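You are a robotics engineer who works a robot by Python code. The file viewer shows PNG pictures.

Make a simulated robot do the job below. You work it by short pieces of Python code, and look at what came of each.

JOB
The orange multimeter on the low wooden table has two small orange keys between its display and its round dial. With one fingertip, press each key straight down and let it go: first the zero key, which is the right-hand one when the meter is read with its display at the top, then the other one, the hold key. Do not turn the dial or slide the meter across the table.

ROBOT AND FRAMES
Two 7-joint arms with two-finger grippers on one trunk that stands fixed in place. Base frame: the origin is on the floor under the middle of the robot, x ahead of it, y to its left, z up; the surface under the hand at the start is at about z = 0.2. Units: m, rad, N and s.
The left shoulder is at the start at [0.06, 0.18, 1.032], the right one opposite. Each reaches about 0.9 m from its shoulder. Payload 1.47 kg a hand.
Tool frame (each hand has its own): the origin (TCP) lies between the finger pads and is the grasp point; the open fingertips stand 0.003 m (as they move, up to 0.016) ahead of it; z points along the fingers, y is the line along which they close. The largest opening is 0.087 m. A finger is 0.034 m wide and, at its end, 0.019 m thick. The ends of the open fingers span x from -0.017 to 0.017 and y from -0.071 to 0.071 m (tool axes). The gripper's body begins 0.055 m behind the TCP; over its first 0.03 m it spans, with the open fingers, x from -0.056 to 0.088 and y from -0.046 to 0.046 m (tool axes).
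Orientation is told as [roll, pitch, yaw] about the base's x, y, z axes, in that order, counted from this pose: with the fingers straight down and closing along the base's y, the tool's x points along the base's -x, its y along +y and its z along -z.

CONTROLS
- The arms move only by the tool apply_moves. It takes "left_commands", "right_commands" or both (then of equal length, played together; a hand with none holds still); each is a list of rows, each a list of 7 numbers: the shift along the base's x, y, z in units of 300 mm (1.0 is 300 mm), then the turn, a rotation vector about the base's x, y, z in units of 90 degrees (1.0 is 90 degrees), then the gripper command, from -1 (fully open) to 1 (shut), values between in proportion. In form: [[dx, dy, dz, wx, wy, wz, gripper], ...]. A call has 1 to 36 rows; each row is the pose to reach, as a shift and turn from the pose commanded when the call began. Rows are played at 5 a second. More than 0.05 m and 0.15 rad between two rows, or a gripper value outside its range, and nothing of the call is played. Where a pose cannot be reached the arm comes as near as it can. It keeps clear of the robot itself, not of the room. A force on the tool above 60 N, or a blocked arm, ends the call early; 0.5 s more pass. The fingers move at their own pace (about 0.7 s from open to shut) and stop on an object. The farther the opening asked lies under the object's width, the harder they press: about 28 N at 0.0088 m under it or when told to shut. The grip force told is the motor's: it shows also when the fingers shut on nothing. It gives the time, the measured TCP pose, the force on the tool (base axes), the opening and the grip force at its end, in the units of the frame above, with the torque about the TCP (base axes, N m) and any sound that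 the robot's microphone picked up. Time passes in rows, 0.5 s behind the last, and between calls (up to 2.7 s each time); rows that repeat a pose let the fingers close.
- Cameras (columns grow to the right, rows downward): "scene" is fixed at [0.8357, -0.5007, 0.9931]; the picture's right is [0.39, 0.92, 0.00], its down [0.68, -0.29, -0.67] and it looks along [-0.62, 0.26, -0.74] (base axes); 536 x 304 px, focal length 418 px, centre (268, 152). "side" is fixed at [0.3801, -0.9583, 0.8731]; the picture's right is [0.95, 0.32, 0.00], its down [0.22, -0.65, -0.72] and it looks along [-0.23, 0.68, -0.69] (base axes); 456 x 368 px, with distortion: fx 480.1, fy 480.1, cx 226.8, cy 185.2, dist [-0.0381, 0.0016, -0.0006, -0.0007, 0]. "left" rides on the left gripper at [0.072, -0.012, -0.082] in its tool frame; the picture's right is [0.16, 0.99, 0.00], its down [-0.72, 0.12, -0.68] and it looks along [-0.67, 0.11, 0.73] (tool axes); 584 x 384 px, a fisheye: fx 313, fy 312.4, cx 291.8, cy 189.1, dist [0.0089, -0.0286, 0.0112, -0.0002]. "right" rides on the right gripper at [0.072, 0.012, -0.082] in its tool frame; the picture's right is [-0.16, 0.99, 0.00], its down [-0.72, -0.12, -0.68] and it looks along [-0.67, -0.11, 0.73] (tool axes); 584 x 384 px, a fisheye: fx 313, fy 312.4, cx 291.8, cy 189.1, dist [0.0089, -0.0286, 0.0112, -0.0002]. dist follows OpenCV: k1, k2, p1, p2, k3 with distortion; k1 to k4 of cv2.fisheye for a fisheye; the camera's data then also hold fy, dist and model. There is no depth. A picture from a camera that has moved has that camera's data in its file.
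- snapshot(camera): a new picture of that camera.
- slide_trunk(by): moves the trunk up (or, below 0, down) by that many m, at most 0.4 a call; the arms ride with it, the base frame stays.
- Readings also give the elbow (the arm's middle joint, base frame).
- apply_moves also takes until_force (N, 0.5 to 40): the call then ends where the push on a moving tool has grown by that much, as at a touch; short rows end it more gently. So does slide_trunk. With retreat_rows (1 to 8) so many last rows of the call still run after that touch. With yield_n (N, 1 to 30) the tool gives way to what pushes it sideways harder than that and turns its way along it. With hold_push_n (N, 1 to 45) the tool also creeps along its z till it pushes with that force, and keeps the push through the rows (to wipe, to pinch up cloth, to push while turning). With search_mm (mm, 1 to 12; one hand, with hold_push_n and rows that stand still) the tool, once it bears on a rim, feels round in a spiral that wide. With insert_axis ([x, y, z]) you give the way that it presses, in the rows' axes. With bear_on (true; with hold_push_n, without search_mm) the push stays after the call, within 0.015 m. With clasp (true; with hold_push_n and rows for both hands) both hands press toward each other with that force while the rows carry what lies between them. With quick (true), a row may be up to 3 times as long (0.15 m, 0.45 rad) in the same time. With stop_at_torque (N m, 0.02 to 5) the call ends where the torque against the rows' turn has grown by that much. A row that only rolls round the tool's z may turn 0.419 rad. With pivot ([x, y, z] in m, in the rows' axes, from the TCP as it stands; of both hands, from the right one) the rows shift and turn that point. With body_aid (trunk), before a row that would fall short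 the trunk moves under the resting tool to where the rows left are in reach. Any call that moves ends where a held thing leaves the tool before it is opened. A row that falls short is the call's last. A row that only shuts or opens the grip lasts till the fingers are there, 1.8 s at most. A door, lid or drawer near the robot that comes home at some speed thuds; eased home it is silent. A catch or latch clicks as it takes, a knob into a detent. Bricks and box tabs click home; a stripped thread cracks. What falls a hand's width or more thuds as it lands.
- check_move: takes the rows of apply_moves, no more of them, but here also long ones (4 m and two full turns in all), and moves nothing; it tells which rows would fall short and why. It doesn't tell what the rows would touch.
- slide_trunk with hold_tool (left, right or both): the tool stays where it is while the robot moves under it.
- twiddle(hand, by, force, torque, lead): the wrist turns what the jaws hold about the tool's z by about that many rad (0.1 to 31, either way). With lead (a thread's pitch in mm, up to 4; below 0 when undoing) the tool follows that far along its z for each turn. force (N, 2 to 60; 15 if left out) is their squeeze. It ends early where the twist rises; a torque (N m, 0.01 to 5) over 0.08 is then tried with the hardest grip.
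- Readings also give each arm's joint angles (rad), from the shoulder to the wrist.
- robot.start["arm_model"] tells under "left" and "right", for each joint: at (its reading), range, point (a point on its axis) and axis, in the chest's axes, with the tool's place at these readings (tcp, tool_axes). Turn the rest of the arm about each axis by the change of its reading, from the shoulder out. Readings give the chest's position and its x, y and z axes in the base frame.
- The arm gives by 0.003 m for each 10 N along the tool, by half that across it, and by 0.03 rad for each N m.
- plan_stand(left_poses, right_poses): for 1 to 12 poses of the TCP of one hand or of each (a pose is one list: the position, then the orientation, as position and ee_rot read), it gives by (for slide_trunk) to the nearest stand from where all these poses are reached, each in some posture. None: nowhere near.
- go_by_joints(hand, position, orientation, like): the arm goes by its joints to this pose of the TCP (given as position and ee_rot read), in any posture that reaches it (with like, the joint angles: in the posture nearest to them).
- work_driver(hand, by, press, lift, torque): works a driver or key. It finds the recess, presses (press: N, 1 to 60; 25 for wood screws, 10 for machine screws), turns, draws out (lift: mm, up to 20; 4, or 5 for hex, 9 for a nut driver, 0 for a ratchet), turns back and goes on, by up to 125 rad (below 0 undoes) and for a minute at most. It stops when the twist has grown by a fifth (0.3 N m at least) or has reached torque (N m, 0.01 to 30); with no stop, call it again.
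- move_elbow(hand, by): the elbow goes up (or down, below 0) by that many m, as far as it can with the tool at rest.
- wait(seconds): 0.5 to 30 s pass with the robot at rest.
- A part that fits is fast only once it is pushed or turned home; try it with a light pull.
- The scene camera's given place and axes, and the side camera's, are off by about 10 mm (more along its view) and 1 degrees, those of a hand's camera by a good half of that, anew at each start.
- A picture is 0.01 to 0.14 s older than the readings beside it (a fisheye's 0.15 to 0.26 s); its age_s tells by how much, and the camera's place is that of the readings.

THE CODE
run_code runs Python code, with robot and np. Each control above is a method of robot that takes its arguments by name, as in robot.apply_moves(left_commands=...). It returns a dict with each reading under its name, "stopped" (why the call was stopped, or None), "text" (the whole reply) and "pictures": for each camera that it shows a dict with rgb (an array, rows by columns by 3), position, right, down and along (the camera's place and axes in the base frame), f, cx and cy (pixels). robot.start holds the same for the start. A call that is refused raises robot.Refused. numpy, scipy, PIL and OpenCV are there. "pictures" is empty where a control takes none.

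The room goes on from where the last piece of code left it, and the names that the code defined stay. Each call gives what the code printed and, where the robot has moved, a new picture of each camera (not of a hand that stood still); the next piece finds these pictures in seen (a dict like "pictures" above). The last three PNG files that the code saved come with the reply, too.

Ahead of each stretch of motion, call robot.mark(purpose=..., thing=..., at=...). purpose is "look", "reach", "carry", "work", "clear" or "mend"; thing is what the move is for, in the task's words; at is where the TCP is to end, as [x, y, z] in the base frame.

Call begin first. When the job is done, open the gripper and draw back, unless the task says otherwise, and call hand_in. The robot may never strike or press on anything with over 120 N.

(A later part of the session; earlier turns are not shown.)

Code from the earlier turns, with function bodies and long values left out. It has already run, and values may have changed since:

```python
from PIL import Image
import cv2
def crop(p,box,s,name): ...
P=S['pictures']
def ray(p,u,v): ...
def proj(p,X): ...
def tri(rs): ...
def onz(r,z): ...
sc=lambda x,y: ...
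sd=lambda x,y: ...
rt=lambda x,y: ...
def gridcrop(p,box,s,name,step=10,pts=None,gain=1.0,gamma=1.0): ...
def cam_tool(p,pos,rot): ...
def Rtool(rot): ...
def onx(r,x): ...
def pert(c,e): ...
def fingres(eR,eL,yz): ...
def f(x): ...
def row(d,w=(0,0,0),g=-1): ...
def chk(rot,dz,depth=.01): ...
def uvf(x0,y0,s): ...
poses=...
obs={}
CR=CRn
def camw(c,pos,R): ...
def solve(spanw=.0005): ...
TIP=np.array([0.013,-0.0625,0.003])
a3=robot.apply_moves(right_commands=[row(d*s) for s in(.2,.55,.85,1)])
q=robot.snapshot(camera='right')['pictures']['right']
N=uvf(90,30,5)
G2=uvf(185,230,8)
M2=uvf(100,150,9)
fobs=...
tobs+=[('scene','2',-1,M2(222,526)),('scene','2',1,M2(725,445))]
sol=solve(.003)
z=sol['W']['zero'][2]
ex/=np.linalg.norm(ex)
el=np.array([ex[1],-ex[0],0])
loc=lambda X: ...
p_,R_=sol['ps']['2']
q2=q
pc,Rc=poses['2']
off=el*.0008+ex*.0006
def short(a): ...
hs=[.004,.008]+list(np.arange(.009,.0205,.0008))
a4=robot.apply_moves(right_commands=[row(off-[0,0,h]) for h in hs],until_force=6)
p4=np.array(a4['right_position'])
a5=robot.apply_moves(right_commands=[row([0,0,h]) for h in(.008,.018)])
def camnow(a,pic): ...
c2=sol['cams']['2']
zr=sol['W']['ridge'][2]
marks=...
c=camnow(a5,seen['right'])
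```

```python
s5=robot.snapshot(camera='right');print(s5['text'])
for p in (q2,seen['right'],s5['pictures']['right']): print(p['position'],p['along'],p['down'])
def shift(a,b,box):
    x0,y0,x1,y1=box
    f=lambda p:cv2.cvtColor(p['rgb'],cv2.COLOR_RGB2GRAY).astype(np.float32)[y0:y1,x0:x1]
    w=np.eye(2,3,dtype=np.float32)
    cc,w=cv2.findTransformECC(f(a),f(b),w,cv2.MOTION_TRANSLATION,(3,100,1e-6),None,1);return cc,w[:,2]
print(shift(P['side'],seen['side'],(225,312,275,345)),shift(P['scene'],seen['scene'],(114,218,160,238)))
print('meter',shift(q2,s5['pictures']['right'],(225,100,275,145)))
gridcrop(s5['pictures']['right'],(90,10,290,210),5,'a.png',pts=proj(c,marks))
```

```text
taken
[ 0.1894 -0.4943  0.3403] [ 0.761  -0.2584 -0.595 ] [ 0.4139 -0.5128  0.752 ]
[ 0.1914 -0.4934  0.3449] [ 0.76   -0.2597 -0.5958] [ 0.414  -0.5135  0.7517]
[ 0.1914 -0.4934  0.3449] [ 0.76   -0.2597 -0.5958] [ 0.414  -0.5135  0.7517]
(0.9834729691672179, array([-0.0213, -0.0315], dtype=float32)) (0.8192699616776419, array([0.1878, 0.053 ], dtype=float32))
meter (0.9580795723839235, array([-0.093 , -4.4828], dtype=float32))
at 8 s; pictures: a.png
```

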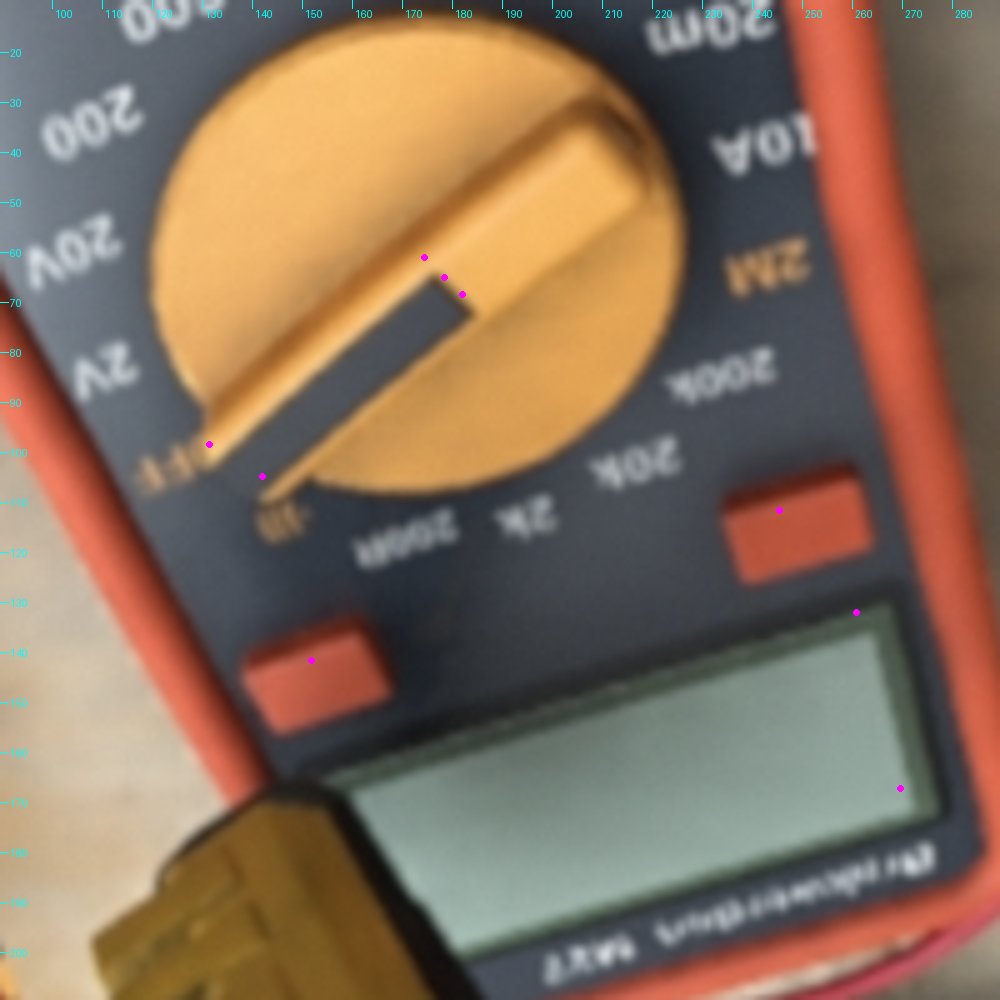

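```python
dk=sol['W']['hold']-sol['W']['zero'];dk[2]=0
p5=np.array(a5['right_position'])
d=dk+[0,0,-.007]-ex*.0006+el*.0005
robot.mark(purpose='reach',thing='hold key of the multimeter',at=[float(v) for v in p5+d])
a6=robot.apply_moves(right_commands=[row(d*[s,s,z]) for s,z in((.2,0),(.6,.05),(.92,.45),(1,1))]);short(a6)
q6=robot.snapshot(camera='right')['pictures']['right']
c=camnow(a6,q6)
gridcrop(c,(30,40,230,240),5,'a.png',pts=proj(c,marks))
```

```text
{'t': 9.0, 'stopped': None, 'right_position': [0.2926, -0.4815, 0.2706], 'right_ee_rot': [0.263, -0.191, -0.437], 'right_wrist_force': [0.6, 0.4, -0.7], 'right_ft_torque': [-0.03, 0.01, -0.01], 'right_gripper_width': 0.0869} ["right joints allow a turn about the tool's z of: [1.571, -4.887]"]
at 9 s; pictures: scene, right, side, a.png
```

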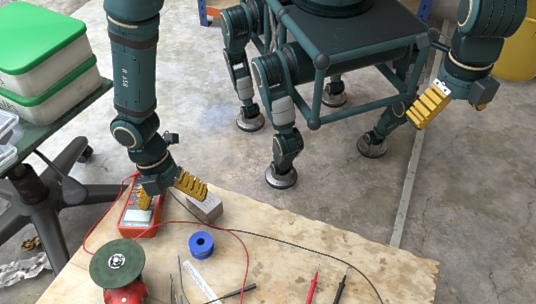

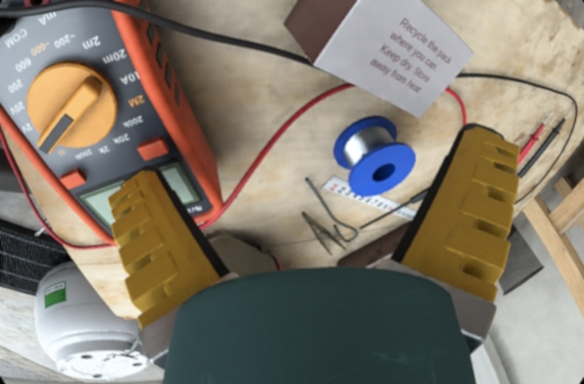

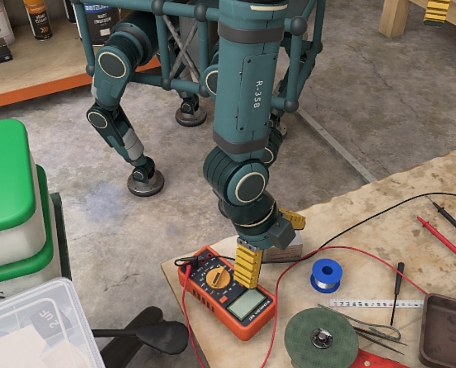

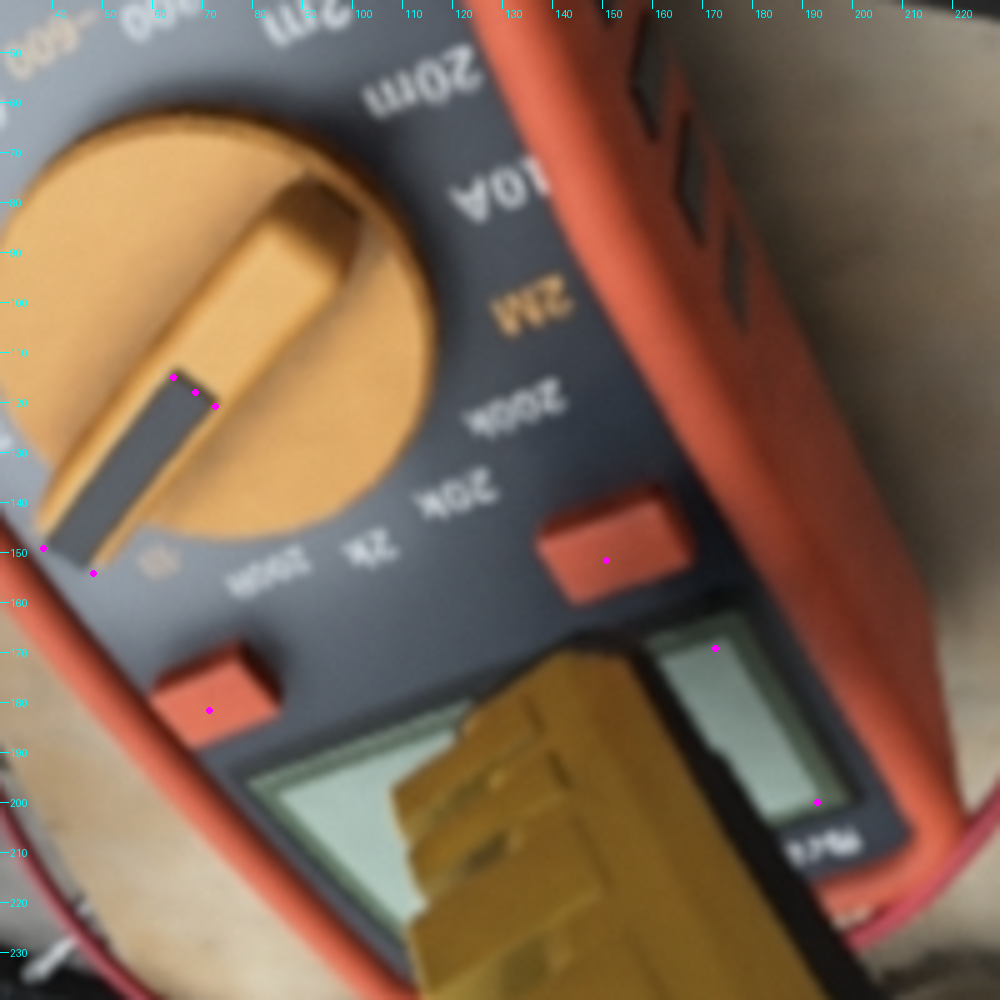

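```python
p6=np.array(a6['right_position'])
robot.mark(purpose='work',thing='hold key of the multimeter',at=[float(v) for v in p6-[0,0,.012]])
hs=[.0035,.0065]+list(np.arange(.0075,.019,.0008))
a7=robot.apply_moves(right_commands=[row([0,0,-h]) for h in hs],until_force=6);short(a7)
p7=np.array(a7['right_position'])
q7=robot.snapshot(camera='right')['pictures']['right']
robot.mark(purpose='clear',thing='hold key of the multimeter',at=[float(v) for v in p7+[0,0,.018]])
a8=robot.apply_moves(right_commands=[row([0,0,h]) for h in(.008,.018)]);short(a8)
gridcrop(q7,(90,110,210,220),8,'a.png',gamma=.75)
```

```text
{'t': 11.5, 'stopped': "stopped in row 10 (right hand): the force on the tool changed by as much as was asked; the commanded pose now lies on the row's line, as far along as the tool got", 'right_position': [0.2917, -0.4825, 0.26], 'right_ee_rot': [0.259, -0.188, -0.435], 'right_wrist_force': [-0.6, 1.5, 2.8], 'right_ft_torque': [-0.1, 0.07, -0.03], 'right_gripper_width': 0.0869} ["right joints allow a turn about the tool's z of: [1.571, -4.887]", 'heard: click', "stopped in row 10 (right hand): the force on the tool changed by as much as was asked; the commanded pose now lies on the row's line, as far along as the tool got"]
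{'t': 12.3, 'stopped': None, 'right_position': [0.2929, -0.4828, 0.2779], 'right_ee_rot': [0.264, -0.19, -0.438], 'right_wrist_force': [0.8, 0.6, 0.0], 'right_ft_torque': [0.01, 0.02, -0.02], 'right_gripper_width': 0.0869} ["right joints allow a turn about the tool's z of: [1.745, -4.712]"]
at 12 s; pictures: scene, right, side, a.png
```

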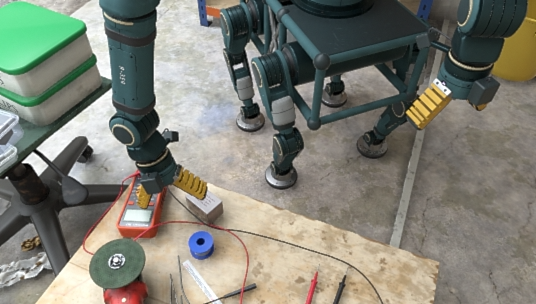

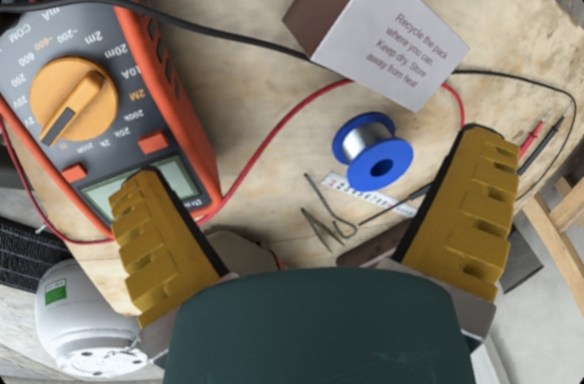

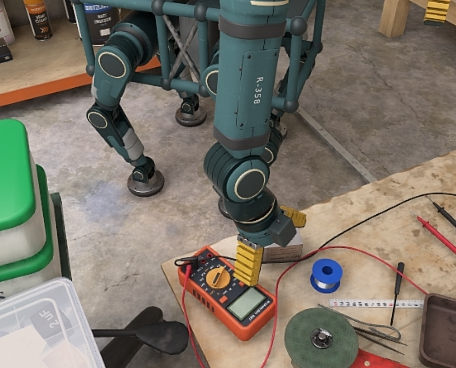

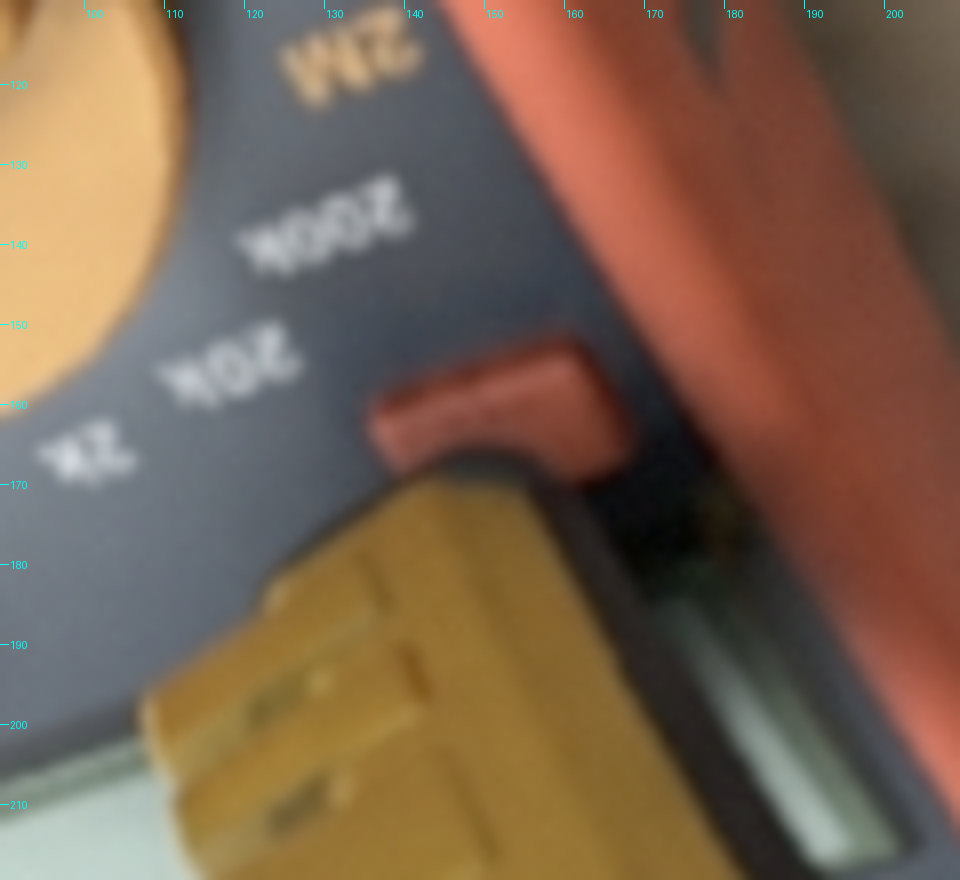

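```python
p8=np.array(a8['right_position']);d=np.array([0,0,.16])
robot.mark(purpose='clear',thing='multimeter',at=[float(v) for v in p8+d])
n=6
a9=robot.apply_moves(right_commands=[row(d*(1-np.cos(np.pi*(i+1)/n))/2) for i in range(n)]);short(a9)
e=robot.snapshot(camera='side')['pictures']['side']
print('meter',shift(P['side'],e,(185,255,275,345)),'dial',shift(P['side'],e,(205,265,232,290)),'box',shift(P['side'],e,(255,220,305,265)))
im=Image.new('RGB',(1440,660))
for i,p in enumerate((P['side'],e)): im.paste(Image.fromarray(p['rgb']).crop((170,240,290,350)).resize((720,660),Image.BICUBIC),(720*i,0))
im.save('a.png')
```

```text
{'t': 14.0, 'stopped': None, 'right_position': [0.2921, -0.4832, 0.4369], 'right_ee_rot': [0.263, -0.191, -0.438], 'right_wrist_force': [0.1, -0.4, -0.4], 'right_ft_torque': [-0.01, 0.02, 0.0], 'right_gripper_width': 0.0869} ["right joints allow a turn about the tool's z of: [6.109, -4.363]"]
meter (0.9989175643848409, array([0.0045, 0.0057], dtype=float32)) dial (0.9984942955462885, array([-0.0029, -0.0114], dtype=float32)) box (0.9992500744744864, array([ 0.0013, -0.0141], dtype=float32))
at 14 s; pictures: scene, right, side, a.png
```

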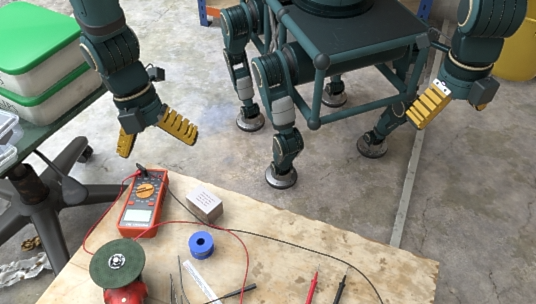

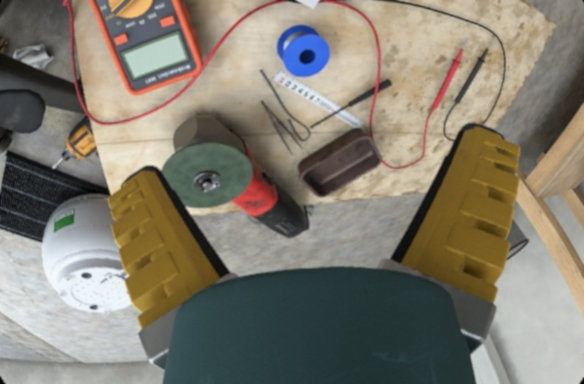

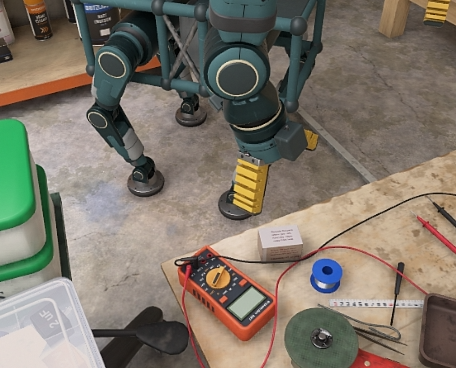

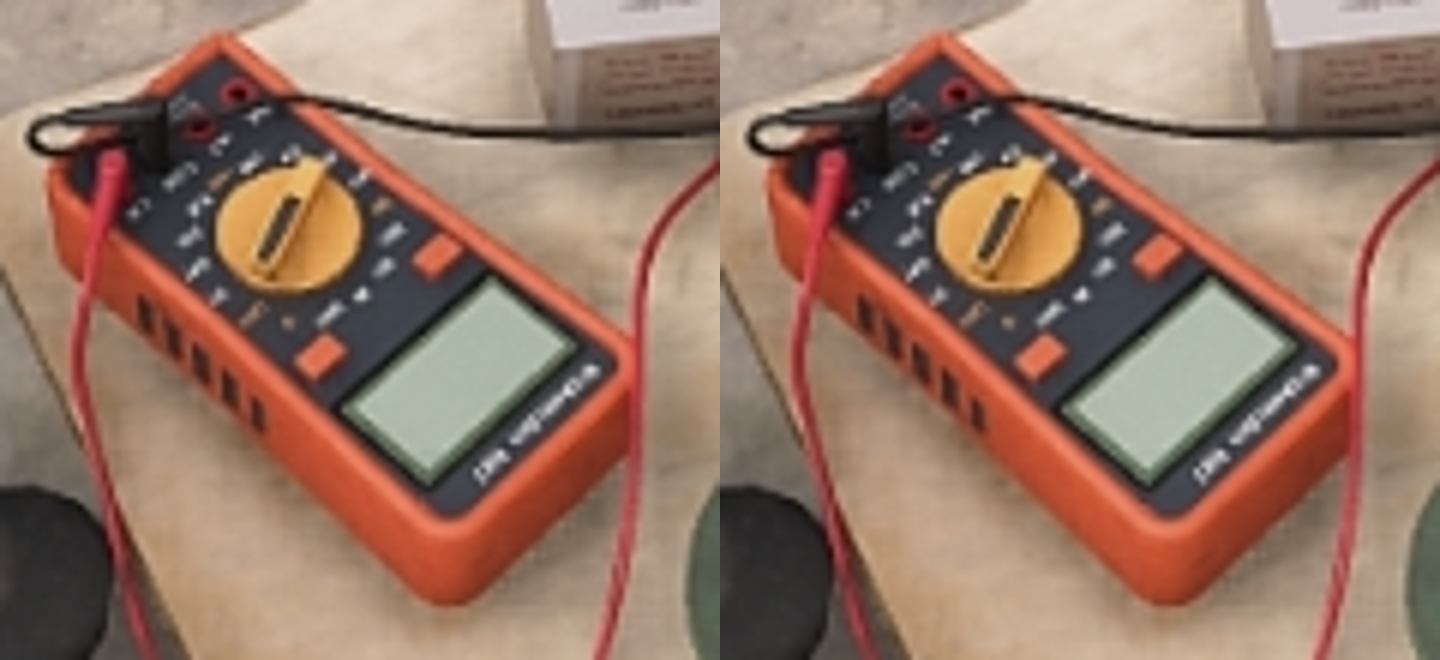

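Request:
hand_in()

```text
Handed in.
```

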